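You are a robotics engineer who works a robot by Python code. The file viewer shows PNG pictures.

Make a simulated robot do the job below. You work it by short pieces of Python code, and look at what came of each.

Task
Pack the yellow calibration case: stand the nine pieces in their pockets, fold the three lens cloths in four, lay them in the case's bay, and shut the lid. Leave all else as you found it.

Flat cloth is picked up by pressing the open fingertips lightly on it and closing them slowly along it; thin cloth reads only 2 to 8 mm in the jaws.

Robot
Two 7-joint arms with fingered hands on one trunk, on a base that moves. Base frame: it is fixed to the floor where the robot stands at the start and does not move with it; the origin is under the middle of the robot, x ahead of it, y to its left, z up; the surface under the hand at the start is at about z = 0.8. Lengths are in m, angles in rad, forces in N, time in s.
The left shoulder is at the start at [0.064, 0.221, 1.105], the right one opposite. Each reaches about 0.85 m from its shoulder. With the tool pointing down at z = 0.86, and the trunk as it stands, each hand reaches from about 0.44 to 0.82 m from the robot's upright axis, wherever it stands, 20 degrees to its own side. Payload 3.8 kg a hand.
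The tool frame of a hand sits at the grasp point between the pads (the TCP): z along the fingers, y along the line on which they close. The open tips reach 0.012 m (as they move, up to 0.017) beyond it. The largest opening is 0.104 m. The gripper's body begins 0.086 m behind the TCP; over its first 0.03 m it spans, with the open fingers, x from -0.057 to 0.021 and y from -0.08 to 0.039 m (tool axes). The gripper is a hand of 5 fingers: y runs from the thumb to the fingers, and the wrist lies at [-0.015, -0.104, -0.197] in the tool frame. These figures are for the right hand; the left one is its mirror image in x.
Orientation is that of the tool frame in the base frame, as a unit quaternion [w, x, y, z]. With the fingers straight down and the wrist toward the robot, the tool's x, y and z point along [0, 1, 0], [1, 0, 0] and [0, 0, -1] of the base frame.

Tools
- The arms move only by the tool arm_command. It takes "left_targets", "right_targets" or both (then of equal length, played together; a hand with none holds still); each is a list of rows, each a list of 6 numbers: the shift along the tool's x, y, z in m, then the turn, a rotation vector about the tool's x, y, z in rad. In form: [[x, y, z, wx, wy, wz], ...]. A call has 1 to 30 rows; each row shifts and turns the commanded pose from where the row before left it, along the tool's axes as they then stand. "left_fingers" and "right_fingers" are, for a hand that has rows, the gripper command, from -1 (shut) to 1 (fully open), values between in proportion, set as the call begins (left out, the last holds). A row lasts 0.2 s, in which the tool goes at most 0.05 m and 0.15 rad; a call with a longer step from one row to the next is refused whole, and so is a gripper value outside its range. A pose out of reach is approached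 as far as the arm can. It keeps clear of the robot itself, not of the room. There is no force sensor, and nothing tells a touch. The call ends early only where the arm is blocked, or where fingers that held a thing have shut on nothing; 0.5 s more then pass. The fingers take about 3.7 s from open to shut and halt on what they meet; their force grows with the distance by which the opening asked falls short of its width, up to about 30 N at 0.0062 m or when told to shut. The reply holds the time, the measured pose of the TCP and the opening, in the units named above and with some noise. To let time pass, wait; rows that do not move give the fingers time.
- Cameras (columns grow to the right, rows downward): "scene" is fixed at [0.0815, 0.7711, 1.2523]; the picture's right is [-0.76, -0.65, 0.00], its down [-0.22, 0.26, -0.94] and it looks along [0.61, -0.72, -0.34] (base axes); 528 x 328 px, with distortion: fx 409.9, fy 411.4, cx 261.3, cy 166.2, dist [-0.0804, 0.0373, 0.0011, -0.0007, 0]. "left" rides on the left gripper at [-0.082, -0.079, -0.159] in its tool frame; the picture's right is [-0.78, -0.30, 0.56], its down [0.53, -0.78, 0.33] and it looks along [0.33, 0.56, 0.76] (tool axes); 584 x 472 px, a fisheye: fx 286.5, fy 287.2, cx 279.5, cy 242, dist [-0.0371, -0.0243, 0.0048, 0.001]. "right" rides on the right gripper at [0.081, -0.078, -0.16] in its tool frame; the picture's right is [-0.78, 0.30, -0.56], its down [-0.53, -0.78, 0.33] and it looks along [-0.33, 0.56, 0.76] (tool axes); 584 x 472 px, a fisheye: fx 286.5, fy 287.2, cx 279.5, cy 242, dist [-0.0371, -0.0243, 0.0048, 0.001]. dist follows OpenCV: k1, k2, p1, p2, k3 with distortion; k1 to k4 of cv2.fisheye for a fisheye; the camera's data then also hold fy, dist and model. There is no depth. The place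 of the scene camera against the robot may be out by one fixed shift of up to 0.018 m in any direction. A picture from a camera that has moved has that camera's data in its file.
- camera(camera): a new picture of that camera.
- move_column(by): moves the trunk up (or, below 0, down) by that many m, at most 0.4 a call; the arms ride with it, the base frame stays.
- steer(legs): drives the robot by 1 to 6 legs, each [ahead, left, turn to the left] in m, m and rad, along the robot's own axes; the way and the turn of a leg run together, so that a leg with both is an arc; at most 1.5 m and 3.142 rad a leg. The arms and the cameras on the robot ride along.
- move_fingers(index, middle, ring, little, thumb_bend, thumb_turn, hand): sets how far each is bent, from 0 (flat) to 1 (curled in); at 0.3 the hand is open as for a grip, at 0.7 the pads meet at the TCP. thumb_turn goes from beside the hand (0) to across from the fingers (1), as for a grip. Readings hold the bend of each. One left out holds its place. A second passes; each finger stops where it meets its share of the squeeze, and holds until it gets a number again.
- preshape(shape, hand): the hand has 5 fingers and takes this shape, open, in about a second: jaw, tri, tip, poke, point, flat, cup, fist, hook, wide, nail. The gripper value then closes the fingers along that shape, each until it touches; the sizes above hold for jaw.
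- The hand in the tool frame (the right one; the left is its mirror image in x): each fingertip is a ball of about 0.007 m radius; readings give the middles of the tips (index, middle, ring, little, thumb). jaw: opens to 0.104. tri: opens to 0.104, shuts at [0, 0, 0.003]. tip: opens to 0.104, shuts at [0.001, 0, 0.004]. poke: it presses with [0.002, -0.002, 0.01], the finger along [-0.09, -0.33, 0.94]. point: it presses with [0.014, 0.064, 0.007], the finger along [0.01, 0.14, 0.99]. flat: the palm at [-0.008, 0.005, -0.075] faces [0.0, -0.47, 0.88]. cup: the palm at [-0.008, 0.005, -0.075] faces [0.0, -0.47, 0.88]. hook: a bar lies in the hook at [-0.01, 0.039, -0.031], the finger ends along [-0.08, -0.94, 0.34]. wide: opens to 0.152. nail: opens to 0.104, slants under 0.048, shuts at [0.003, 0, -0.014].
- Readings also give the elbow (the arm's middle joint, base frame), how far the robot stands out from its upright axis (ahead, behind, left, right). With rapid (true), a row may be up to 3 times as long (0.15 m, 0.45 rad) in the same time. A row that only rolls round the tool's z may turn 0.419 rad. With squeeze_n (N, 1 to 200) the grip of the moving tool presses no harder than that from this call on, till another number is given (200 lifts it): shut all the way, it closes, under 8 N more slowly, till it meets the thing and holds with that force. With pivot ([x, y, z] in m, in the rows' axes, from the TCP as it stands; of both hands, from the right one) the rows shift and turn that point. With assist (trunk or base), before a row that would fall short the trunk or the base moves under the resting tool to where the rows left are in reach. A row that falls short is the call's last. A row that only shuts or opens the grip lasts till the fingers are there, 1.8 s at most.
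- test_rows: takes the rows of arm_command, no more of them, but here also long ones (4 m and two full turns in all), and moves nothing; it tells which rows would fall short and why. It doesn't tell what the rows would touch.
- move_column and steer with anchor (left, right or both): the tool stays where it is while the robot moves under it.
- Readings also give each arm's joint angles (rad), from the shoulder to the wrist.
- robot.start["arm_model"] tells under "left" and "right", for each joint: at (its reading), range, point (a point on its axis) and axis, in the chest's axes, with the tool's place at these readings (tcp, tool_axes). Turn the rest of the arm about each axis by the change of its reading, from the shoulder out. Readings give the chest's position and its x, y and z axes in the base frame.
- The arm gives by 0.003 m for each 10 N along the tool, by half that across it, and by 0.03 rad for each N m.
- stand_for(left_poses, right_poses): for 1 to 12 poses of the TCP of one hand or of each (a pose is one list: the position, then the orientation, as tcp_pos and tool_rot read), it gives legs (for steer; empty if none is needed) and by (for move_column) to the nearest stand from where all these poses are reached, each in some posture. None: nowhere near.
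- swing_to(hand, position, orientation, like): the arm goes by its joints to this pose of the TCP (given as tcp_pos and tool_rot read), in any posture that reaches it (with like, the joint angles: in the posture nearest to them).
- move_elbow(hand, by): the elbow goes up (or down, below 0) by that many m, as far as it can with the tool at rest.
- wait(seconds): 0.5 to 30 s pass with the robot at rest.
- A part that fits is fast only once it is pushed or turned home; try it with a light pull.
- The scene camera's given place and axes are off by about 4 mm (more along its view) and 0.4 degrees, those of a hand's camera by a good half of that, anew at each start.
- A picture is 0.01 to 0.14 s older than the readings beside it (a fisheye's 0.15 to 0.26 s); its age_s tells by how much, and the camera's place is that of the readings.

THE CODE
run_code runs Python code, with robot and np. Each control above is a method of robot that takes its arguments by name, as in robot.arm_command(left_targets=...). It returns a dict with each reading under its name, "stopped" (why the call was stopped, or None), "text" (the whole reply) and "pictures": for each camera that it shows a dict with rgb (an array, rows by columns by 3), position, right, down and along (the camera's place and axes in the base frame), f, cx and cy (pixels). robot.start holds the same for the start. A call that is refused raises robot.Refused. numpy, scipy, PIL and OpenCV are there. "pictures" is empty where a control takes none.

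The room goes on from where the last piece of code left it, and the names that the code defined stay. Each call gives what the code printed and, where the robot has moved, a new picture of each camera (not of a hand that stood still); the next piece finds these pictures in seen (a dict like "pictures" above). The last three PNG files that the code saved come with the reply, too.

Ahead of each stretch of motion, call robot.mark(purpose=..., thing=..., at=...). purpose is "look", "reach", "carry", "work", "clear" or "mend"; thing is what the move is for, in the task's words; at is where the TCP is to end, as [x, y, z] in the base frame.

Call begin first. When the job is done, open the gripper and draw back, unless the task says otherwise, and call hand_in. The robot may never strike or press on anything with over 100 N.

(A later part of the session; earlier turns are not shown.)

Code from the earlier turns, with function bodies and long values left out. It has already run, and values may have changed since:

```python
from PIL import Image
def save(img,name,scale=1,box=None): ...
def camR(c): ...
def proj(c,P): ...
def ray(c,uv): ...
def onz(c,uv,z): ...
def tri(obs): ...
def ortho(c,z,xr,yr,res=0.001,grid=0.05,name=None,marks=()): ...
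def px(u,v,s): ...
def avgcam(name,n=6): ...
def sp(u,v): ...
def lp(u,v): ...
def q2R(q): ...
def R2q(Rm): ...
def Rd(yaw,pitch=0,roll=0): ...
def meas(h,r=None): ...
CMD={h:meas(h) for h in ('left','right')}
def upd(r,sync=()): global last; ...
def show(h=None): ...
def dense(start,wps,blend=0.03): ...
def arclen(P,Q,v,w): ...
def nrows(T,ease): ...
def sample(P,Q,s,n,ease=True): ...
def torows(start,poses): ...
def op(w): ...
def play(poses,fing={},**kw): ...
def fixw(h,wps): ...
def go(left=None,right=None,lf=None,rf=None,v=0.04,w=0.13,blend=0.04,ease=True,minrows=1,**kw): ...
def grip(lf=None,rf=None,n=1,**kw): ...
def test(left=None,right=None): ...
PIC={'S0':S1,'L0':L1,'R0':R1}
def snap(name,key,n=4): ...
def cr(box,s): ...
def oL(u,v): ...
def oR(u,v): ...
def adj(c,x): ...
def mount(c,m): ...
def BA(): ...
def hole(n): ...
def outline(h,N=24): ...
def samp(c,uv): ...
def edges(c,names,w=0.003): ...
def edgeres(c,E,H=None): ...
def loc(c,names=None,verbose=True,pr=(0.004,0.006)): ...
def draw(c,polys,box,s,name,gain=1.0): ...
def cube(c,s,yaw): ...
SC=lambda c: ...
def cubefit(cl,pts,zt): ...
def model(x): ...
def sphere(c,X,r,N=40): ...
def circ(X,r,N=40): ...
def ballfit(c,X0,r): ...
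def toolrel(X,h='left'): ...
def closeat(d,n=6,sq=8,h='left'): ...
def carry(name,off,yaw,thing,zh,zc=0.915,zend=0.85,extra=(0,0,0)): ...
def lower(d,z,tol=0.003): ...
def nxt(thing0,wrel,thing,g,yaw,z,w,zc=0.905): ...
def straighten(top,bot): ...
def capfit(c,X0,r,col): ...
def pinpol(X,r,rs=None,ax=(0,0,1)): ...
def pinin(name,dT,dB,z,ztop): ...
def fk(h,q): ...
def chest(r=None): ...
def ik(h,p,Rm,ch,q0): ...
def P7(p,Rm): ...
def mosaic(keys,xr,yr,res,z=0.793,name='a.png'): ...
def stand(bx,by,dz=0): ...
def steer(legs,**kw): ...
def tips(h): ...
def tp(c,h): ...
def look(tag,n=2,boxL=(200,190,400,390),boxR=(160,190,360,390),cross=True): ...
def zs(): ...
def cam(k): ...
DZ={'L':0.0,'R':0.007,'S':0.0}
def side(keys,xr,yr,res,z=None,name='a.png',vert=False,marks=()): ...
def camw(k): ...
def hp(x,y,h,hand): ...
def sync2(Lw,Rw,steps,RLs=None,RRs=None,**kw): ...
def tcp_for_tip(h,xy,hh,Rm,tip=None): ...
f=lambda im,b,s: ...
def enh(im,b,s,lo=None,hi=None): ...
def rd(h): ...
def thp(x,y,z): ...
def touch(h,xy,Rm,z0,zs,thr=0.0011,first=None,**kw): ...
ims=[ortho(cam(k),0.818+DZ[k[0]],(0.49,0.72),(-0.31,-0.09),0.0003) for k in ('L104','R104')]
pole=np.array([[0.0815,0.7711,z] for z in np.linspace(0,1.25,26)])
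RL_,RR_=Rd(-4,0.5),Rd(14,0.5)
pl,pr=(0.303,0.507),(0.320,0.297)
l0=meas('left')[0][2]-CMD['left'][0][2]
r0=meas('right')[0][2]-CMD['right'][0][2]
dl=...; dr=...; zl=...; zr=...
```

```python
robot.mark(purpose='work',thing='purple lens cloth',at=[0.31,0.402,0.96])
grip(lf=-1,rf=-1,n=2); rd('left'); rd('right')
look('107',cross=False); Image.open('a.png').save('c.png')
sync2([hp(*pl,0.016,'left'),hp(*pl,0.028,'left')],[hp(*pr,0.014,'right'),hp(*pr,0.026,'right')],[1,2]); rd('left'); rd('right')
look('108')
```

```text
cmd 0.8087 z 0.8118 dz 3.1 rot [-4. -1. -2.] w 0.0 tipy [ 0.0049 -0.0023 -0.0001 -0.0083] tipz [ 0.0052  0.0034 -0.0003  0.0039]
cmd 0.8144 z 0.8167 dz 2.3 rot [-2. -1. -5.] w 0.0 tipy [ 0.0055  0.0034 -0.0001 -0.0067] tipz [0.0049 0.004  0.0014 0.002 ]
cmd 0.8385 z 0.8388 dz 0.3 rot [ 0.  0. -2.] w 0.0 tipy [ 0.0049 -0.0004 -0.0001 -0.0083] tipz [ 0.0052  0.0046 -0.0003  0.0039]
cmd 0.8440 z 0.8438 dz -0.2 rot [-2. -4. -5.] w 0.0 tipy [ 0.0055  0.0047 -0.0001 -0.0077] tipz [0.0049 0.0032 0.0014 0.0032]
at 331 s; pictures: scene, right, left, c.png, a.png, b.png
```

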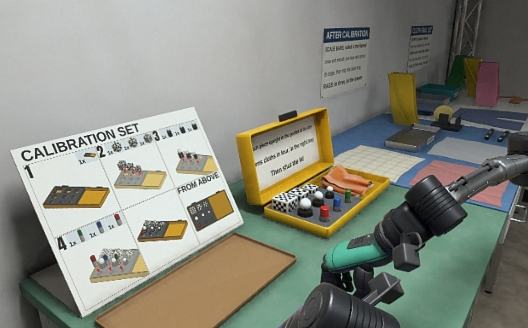

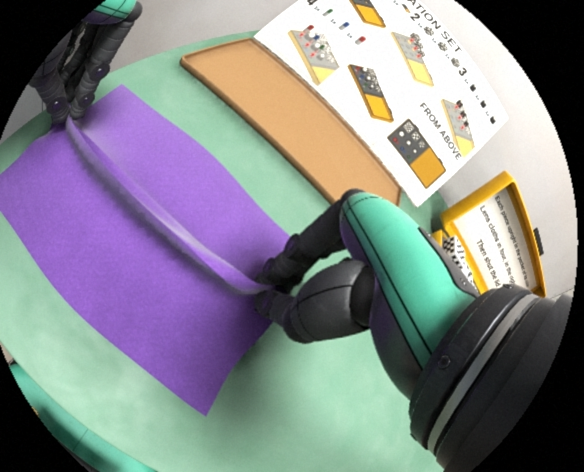

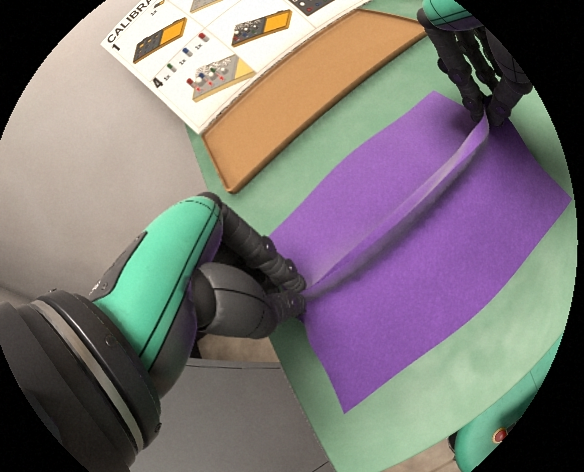

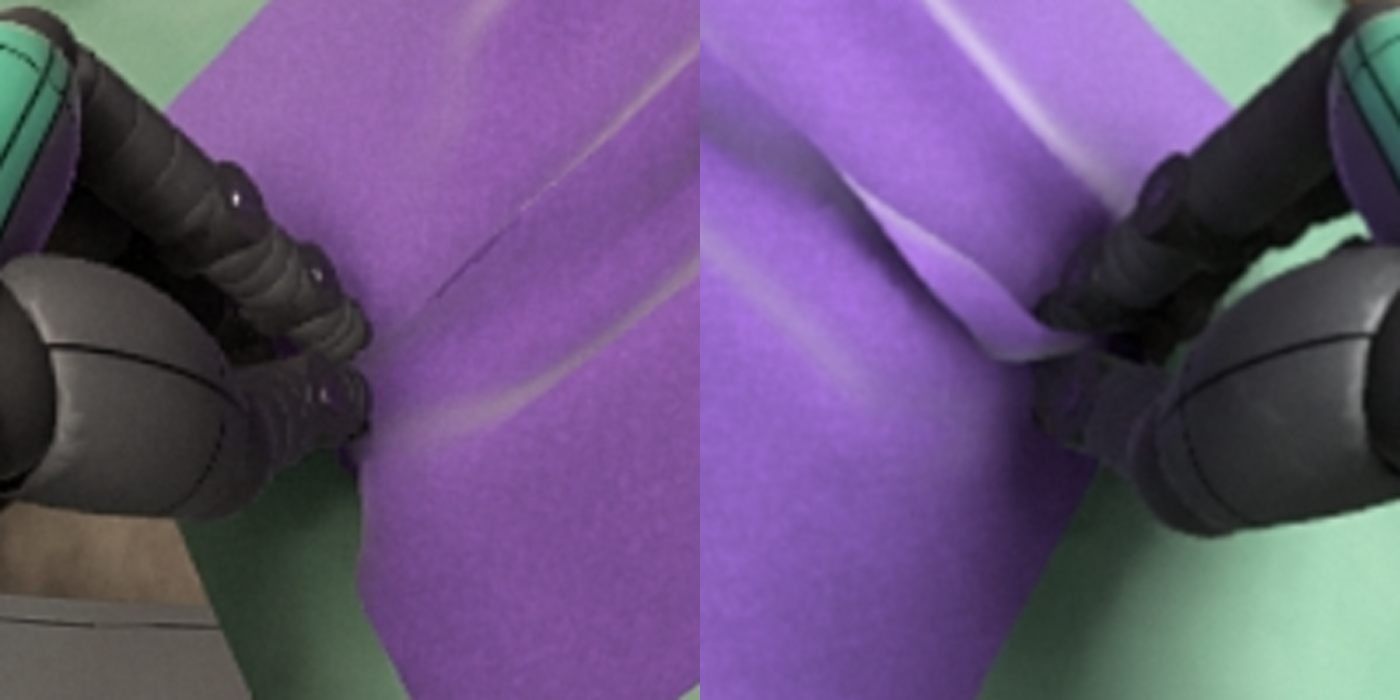

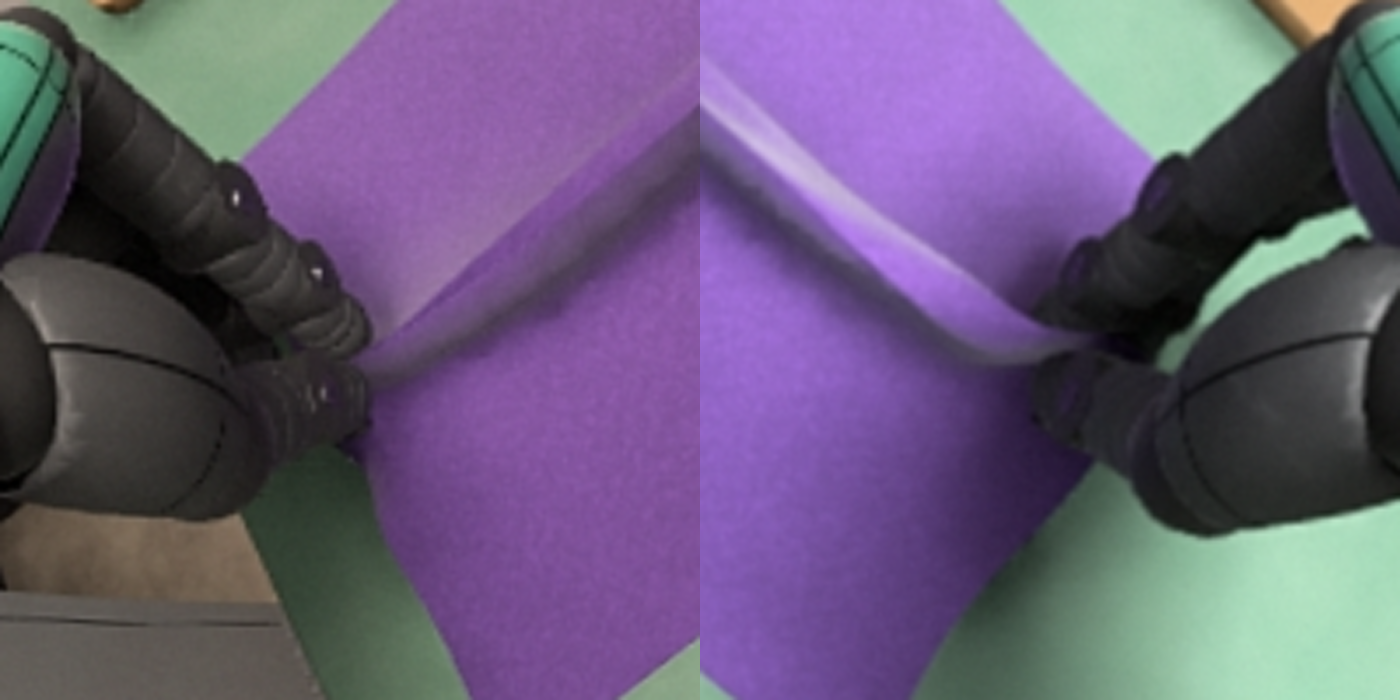

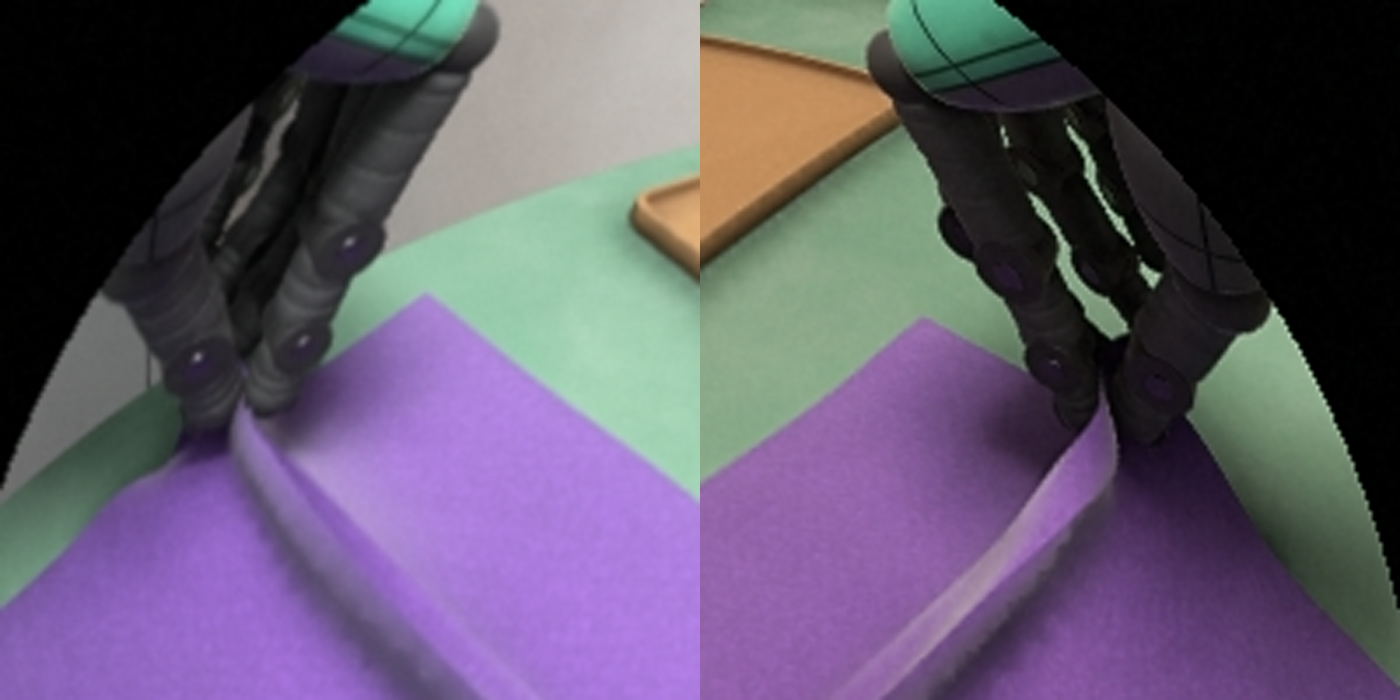

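```python
u=np.array([np.cos(np.radians(4.5)),np.sin(np.radians(4.5))]); vv=np.array([-u[1],u[0]])
def pair(c,h,half=0.1055):
    c=np.array(c); a=c+vv*half; b=c-vv*half
    return hp(a[0],a[1],h,'left'),hp(b[0],b[1],h-0.002,'right')
W=[pair((0.313,0.402),0.08),pair((0.33,0.395),0.135),pair((0.385,0.37),0.15),pair((0.432,0.35),0.145)]
sync2([w[0] for w in W],[w[1] for w in W],[4,4,4,4]); show()
look('109')
```

```text
left p [0.4242 0.4555 0.9559] yaw -3.8 z [ 0.007  -0.0016 -1.    ] w 0.0 err mm [0.5 0.3 0.4] rot [-0.001  0.002  0.003] q [1.464, 0.845, -1.056, 1.758, 0.983, -1.401, 0.735] elb [0.0882, 0.6898, 1.0549]
right p [0.4404 0.2462 0.9609] yaw 13.8 z [ 0.0088 -0.0018 -1.    ] w 0.0 err mm [ 0.1  1.4 -0.1] rot [-0.004 -0.    -0.003] q [1.686, 0.464, -1.319, 1.534, 1.016, -1.332, 0.822] elb [0.1567, -0.058, 1.0901]
t 337.8 stopped None chest [-0.1575, 0.2665, 1.1112] base [-0.1826, 0.2668, 0.009]
at 339 s; pictures: scene, right, left, a.png, b.png
```

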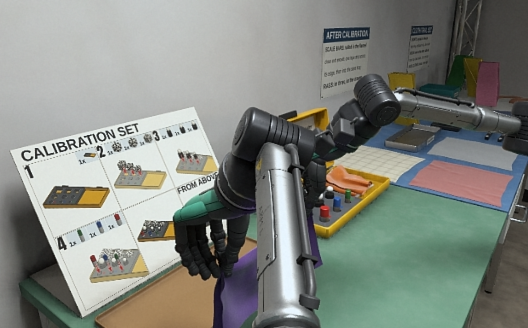

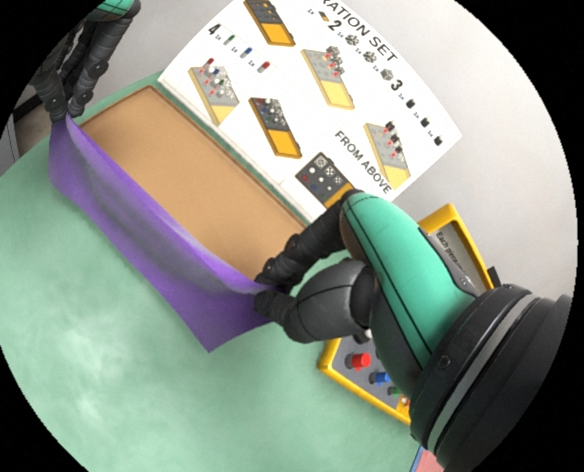

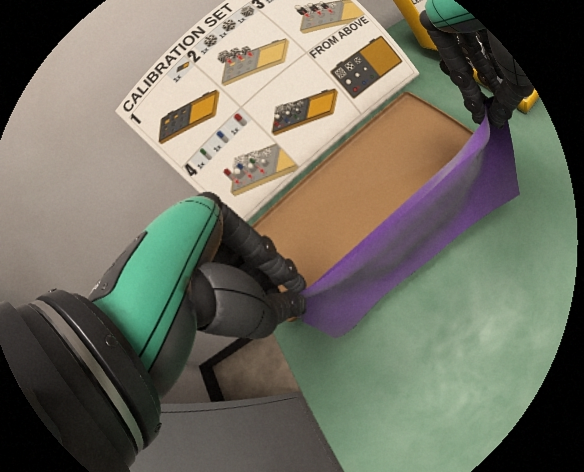

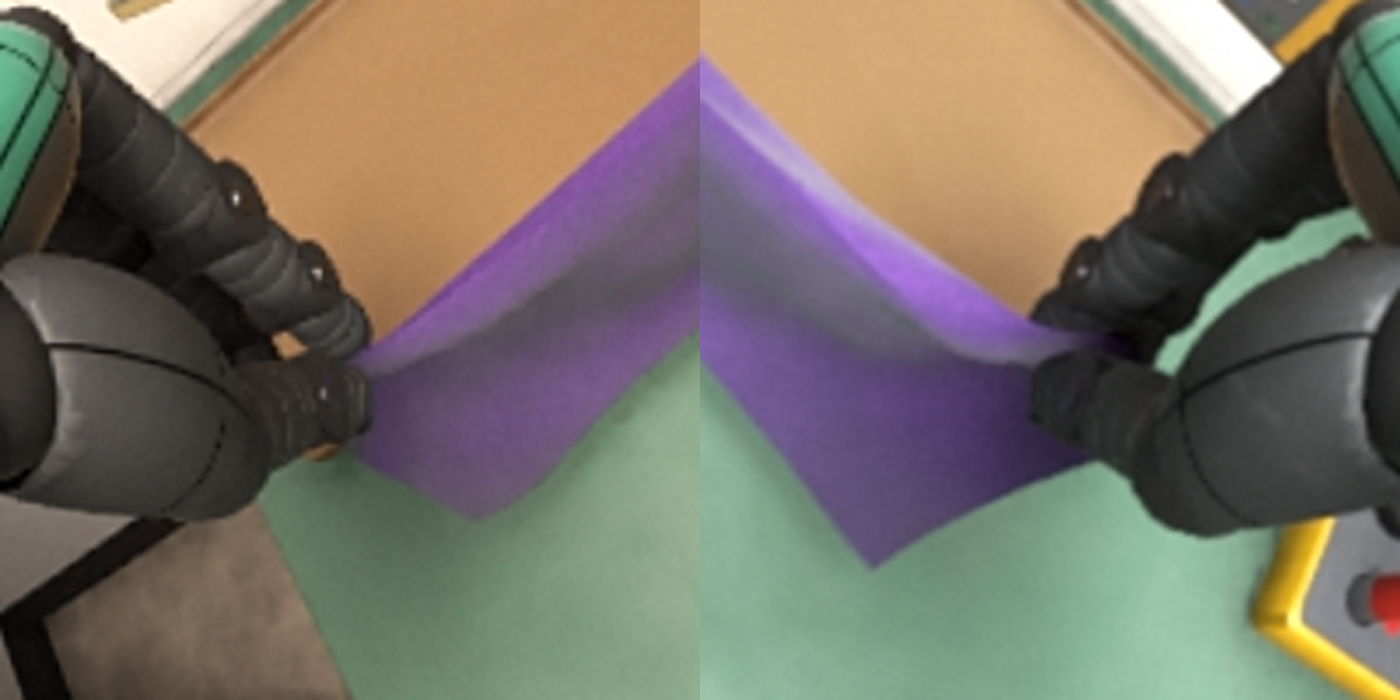

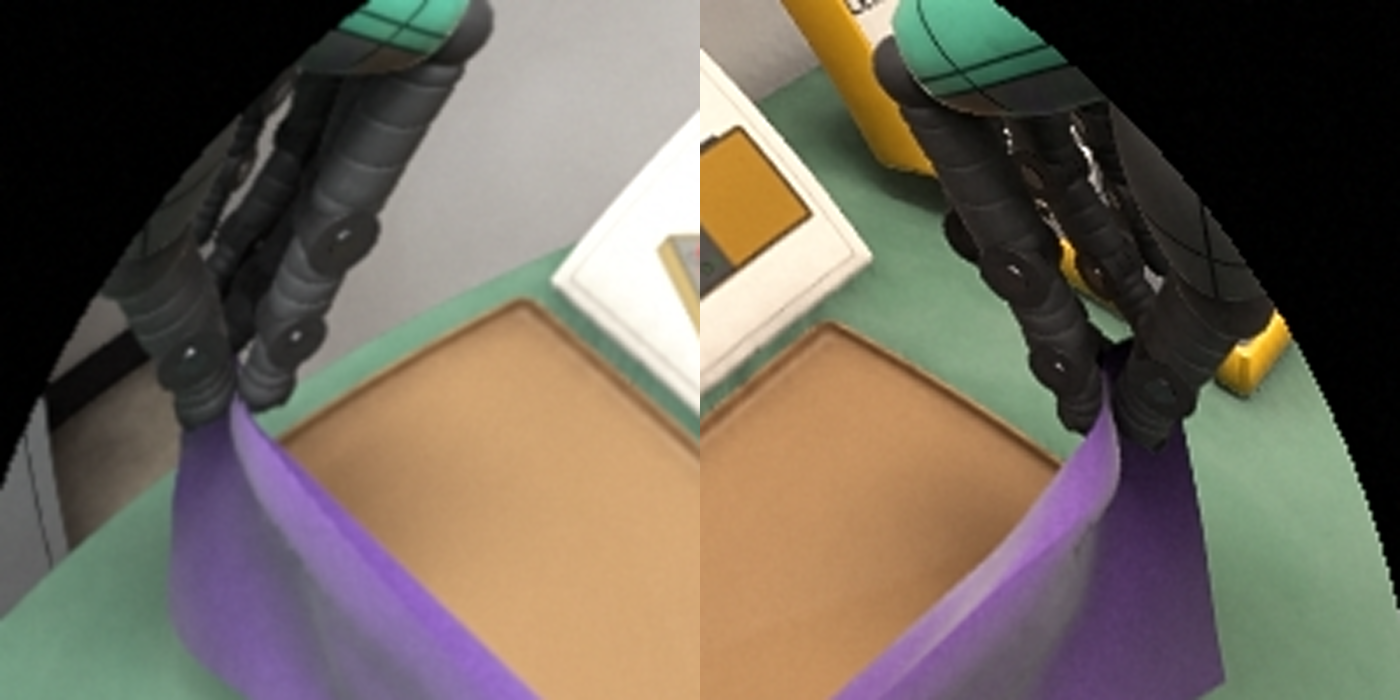

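```python
print(tri([(camw('R109'),(209.5,352.5)),(camw('L109'),(519.5,194))]))
robot.mark(purpose='work',thing='purple lens cloth',at=[0.268,0.337,0.822])
c0=np.array([0.432,0.35])
W=[pair(c0+u*d,h) for d,h in [(-0.006,0.127),(-0.068,0.094),(-0.136,0.028),(-0.166,0.009)]]
sync2([w[0] for w in W],[w[1] for w in W],[2,5,6,4]); show()
look('110')
side(['L110','R110'],(0.20,0.44),(0.17,0.51),0.0005,name='c.png')
```

```text
(array([0.409 , 0.2239, 0.8356]), [0.0, 0.0])
left p [0.259  0.4424 0.8198] yaw -3.9 z [ 0.0113 -0.0004 -0.9999] w 0.0 err mm [0.8 0.2 0.3] rot [ 0.    -0.003  0.002] q [1.114, 1.199, -1.223, 2.379, 0.628, -1.257, 1.173] elb [-0.0099, 0.7502, 1.0319]
right p [0.2751 0.2323 0.8253] yaw 13.8 z [ 0.0088 -0.0018 -1.    ] w 0.0 err mm [0.3 0.5 0.3] rot [-0.004 -0.    -0.003] q [1.426, 0.742, -1.51, 2.192, 0.653, -1.36, 1.271] elb [0.1062, -0.1288, 1.0279]
t 343.5 stopped None chest [-0.1578, 0.2663, 1.1115] base [-0.1826, 0.2668, 0.009]
at 345 s; pictures: scene, right, left, a.png, b.png, c.png
```

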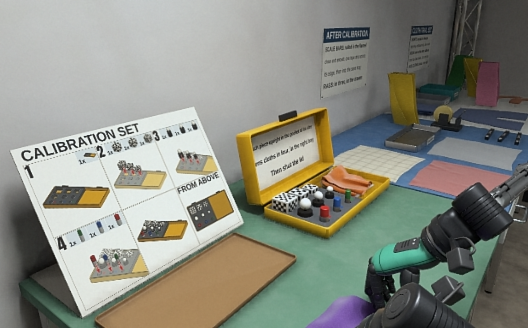

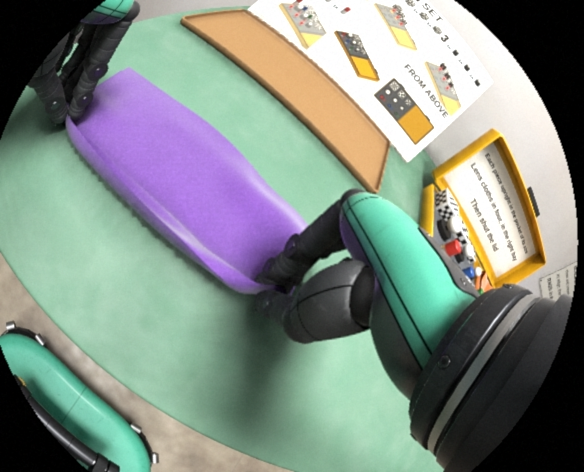

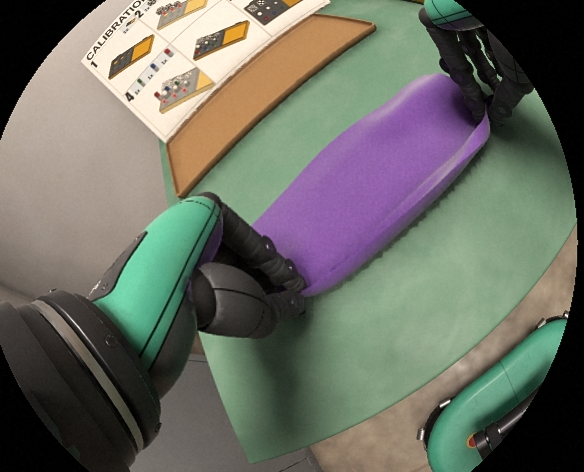

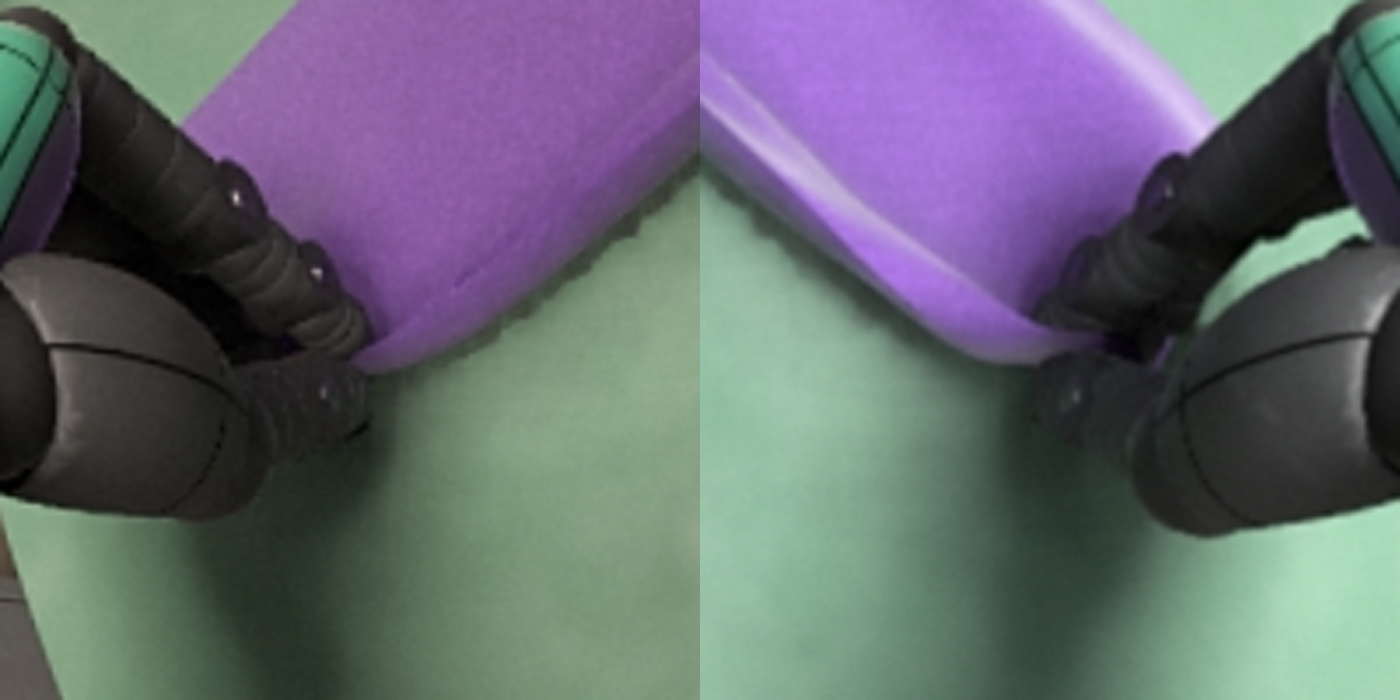

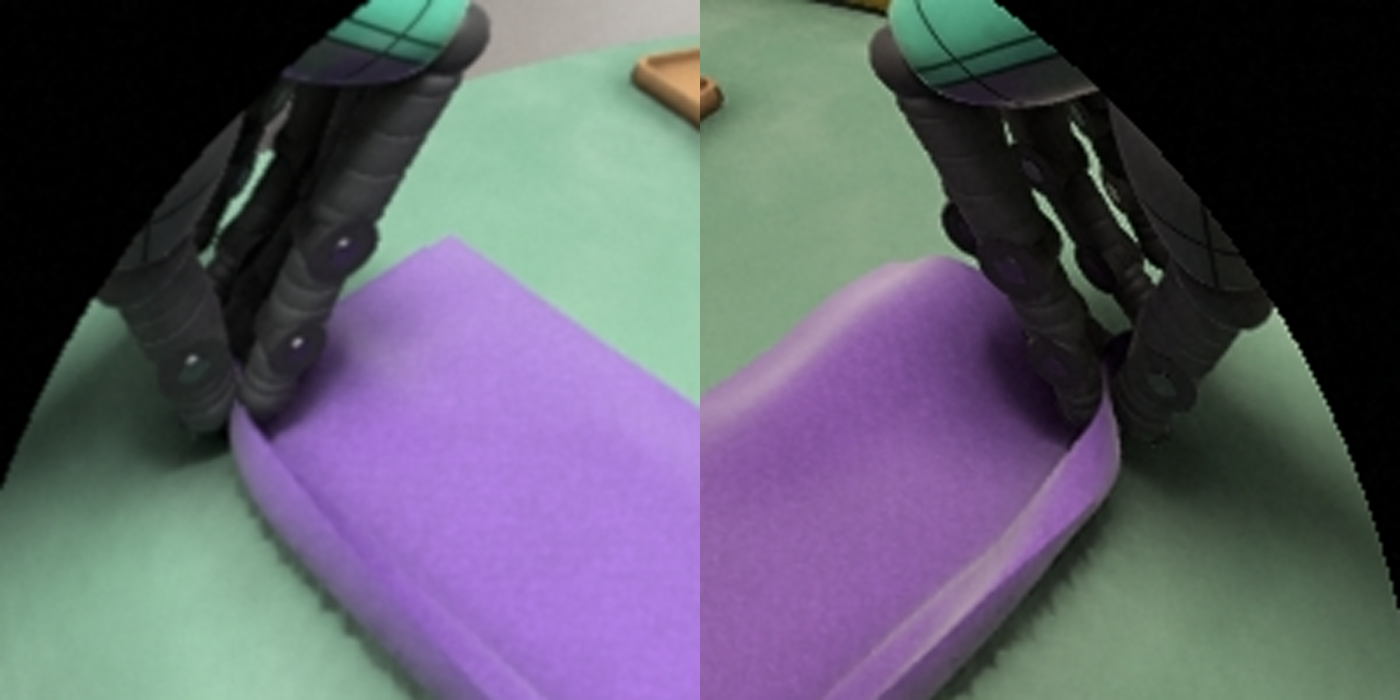

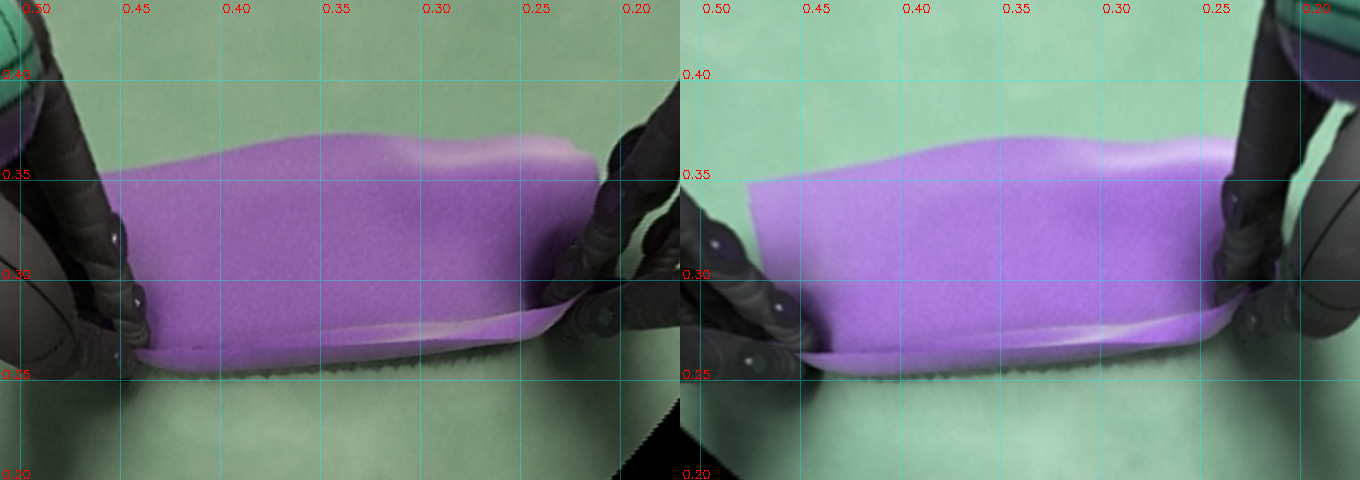

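```python
snap('scene','S110',8); snap('left','L110',6)
Image.fromarray(np.hstack([enh(PIC['S110']['rgb'],(300,268,400,328),10,20,200),enh(PIC['L110']['rgb'],(370,55,470,115),10,20,220)])).save('a.png')
```

```text
at 348 s; pictures: a.png
```

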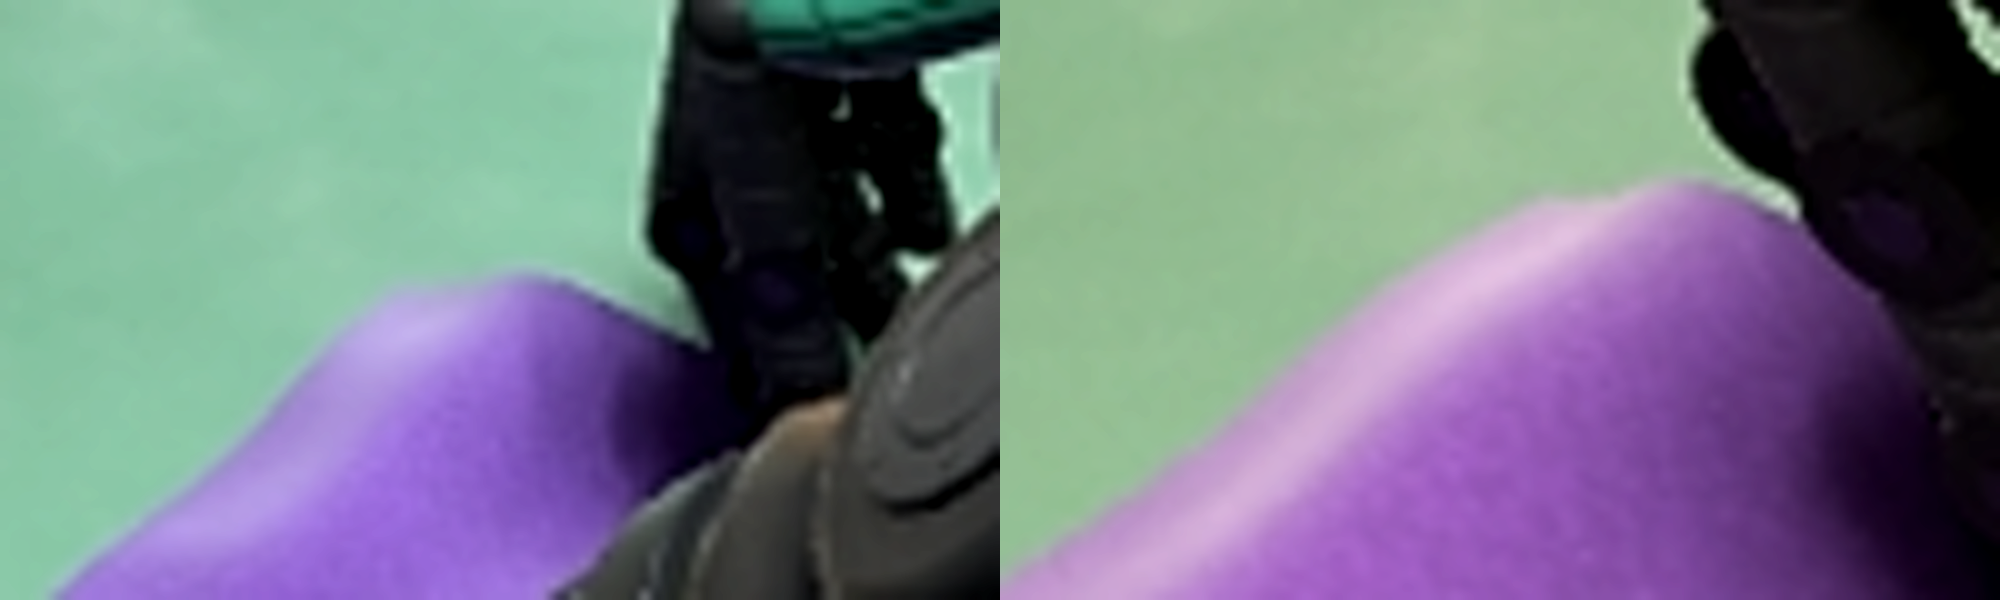

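```python
robot.mark(purpose='mend',thing='purple lens cloth',at=[0.44,0.30,0.822])
c1=c0+u*-0.166
W=[pair(c1+np.array(d),h) for d,h in [((0.01,-0.005),0.06),((0.005,-0.03),0.115),((0.003,-0.06),0.128)]]
sync2([w[0] for w in W],[w[1] for w in W],[4,4,3]); show()
look('111'); snap('scene','S111',4)
save(PIC['S111']['rgb'],'c.png',6,(300,180,500,328))
```

```text
left p [0.2612 0.3823 0.9389] yaw -3.8 z [ 0.0112 -0.0032 -0.9999] w 0.0 err mm [-0.   0.1  0.4] rot [-0.003 -0.003  0.003] q [1.363, 0.93, -1.066, 2.372, 0.901, -1.644, 1.189] elb [0.065, 0.7069, 1.0419]
right p [0.2778 0.1725 0.9446] yaw 13.8 z [ 0.0088 -0.0018 -1.    ] w 0.0 err mm [0.  0.7 0.6] rot [-0.004 -0.    -0.003] q [1.611, 0.949, -1.293, 2.295, 1.026, -1.438, 1.087] elb [0.076, -0.1742, 1.0839]
t 350.6 stopped None chest [-0.1577, 0.2663, 1.1121] base [-0.1826, 0.2668, 0.009]
at 354 s; pictures: scene, right, left, a.png, b.png, c.png
```

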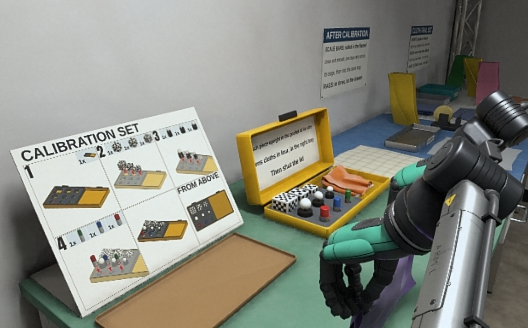

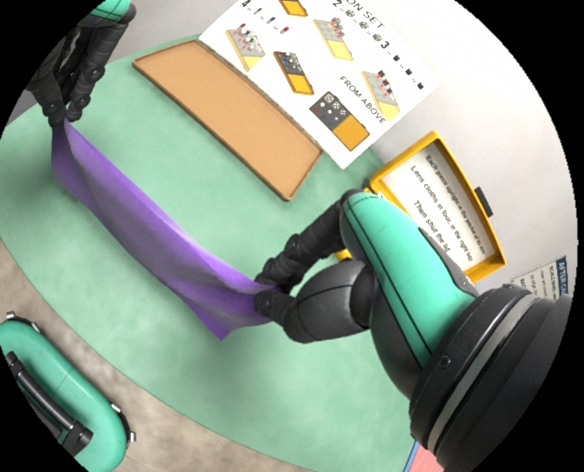

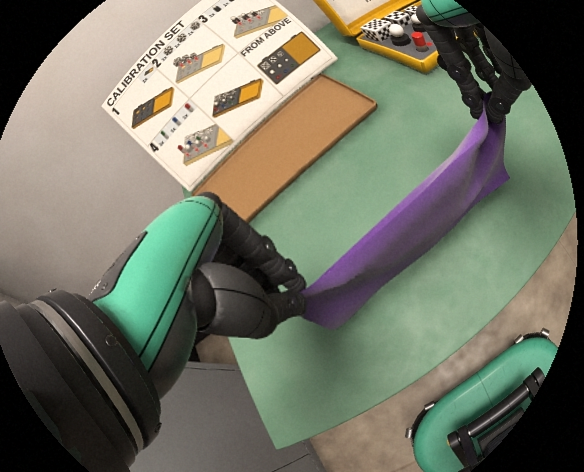

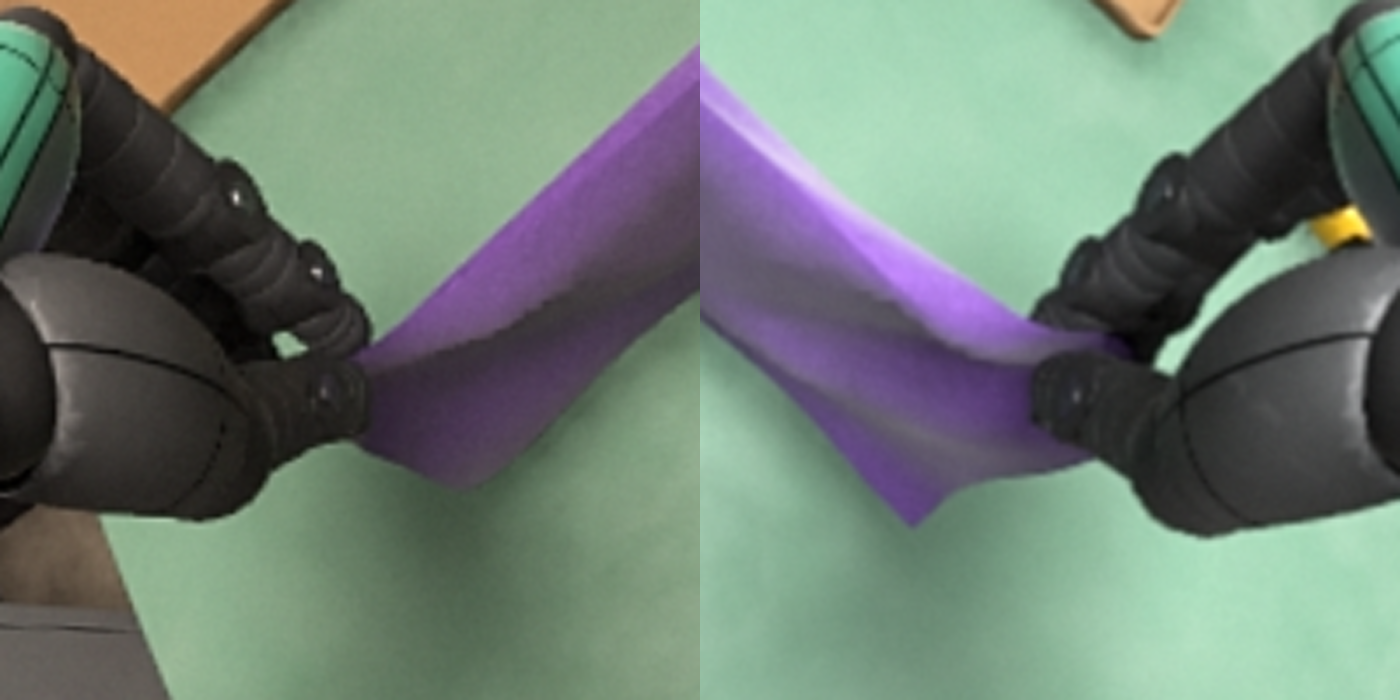

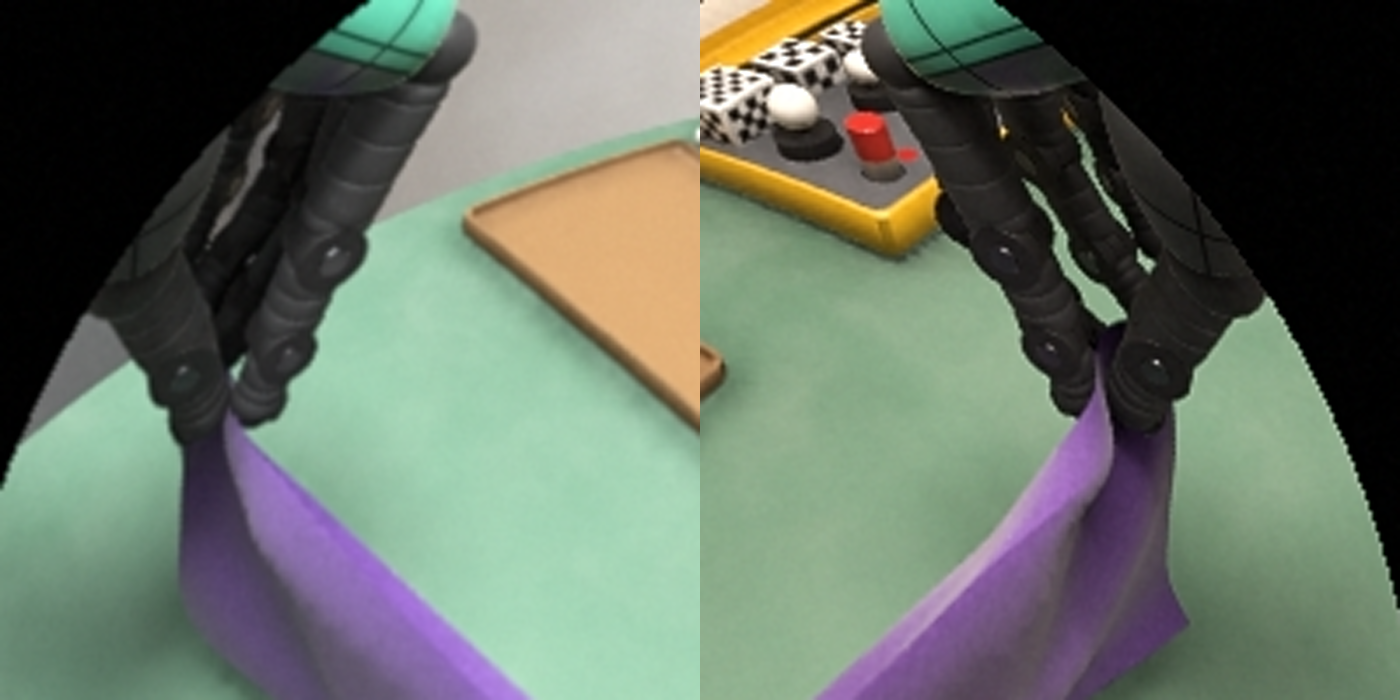

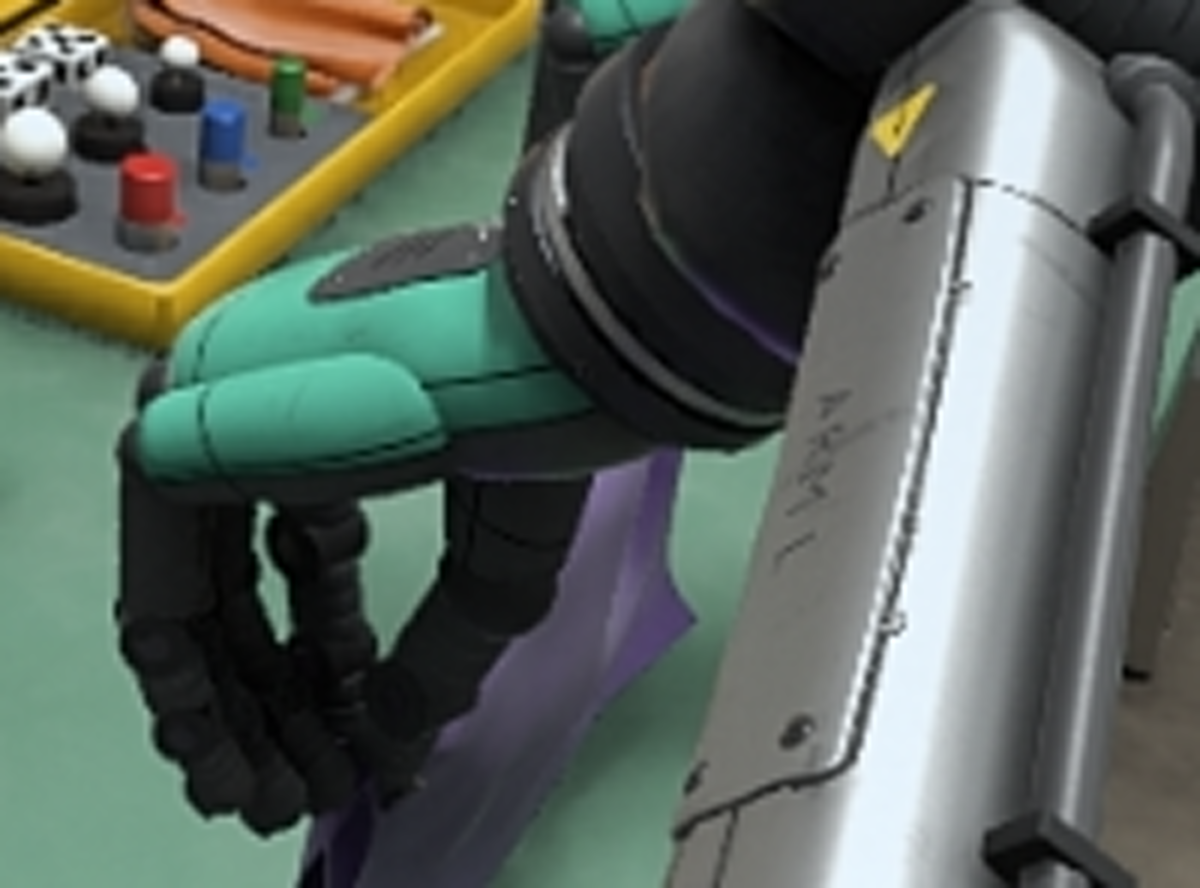

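```python
c2=c1+np.array((0.003,-0.06))
print(tri([(camw('R111'),(221,340)),(camw('L111'),(509.7,178.3))]))
W=[pair(c2+u*d,h) for d,h in [(0.02,0.104),(0.085,0.091),(0.145,0.032),(0.168,0.010)]]
sync2([w[0] for w in W],[w[1] for w in W],[3,5,6,4]); show()
look('112'); snap('scene','S112',4)
side(['L112','R112'],(0.28,0.50),(0.12,0.46),0.0005,name='c.png')
```

```text
(array([0.2637, 0.1509, 0.8271]), [1.3, 1.3])
left p [0.4291 0.3953 0.8207] yaw -3.9 z [ 0.007  -0.0017 -1.    ] w 0.0 err mm [ 0.4 -0.   0.2] rot [-0.001  0.002  0.002] q [1.286, 0.703, -1.216, 1.682, 0.719, -1.21, 0.904] elb [0.0982, 0.6571, 1.0049]
right p [0.4456 0.1856 0.827 ] yaw 13.8 z [ 0.0084  0.001  -1.    ] w 0.0 err mm [0.3 0.6 1. ] rot [-0.001  0.    -0.003] q [1.461, 0.625, -1.405, 1.571, 0.867, -1.073, 0.813] elb [0.1268, -0.1, 1.0351]
t 359.8 stopped None chest [-0.1577, 0.2664, 1.1126] base [-0.1826, 0.2668, 0.009]
at 360 s; pictures: scene, right, left, a.png, b.png, c.png
```

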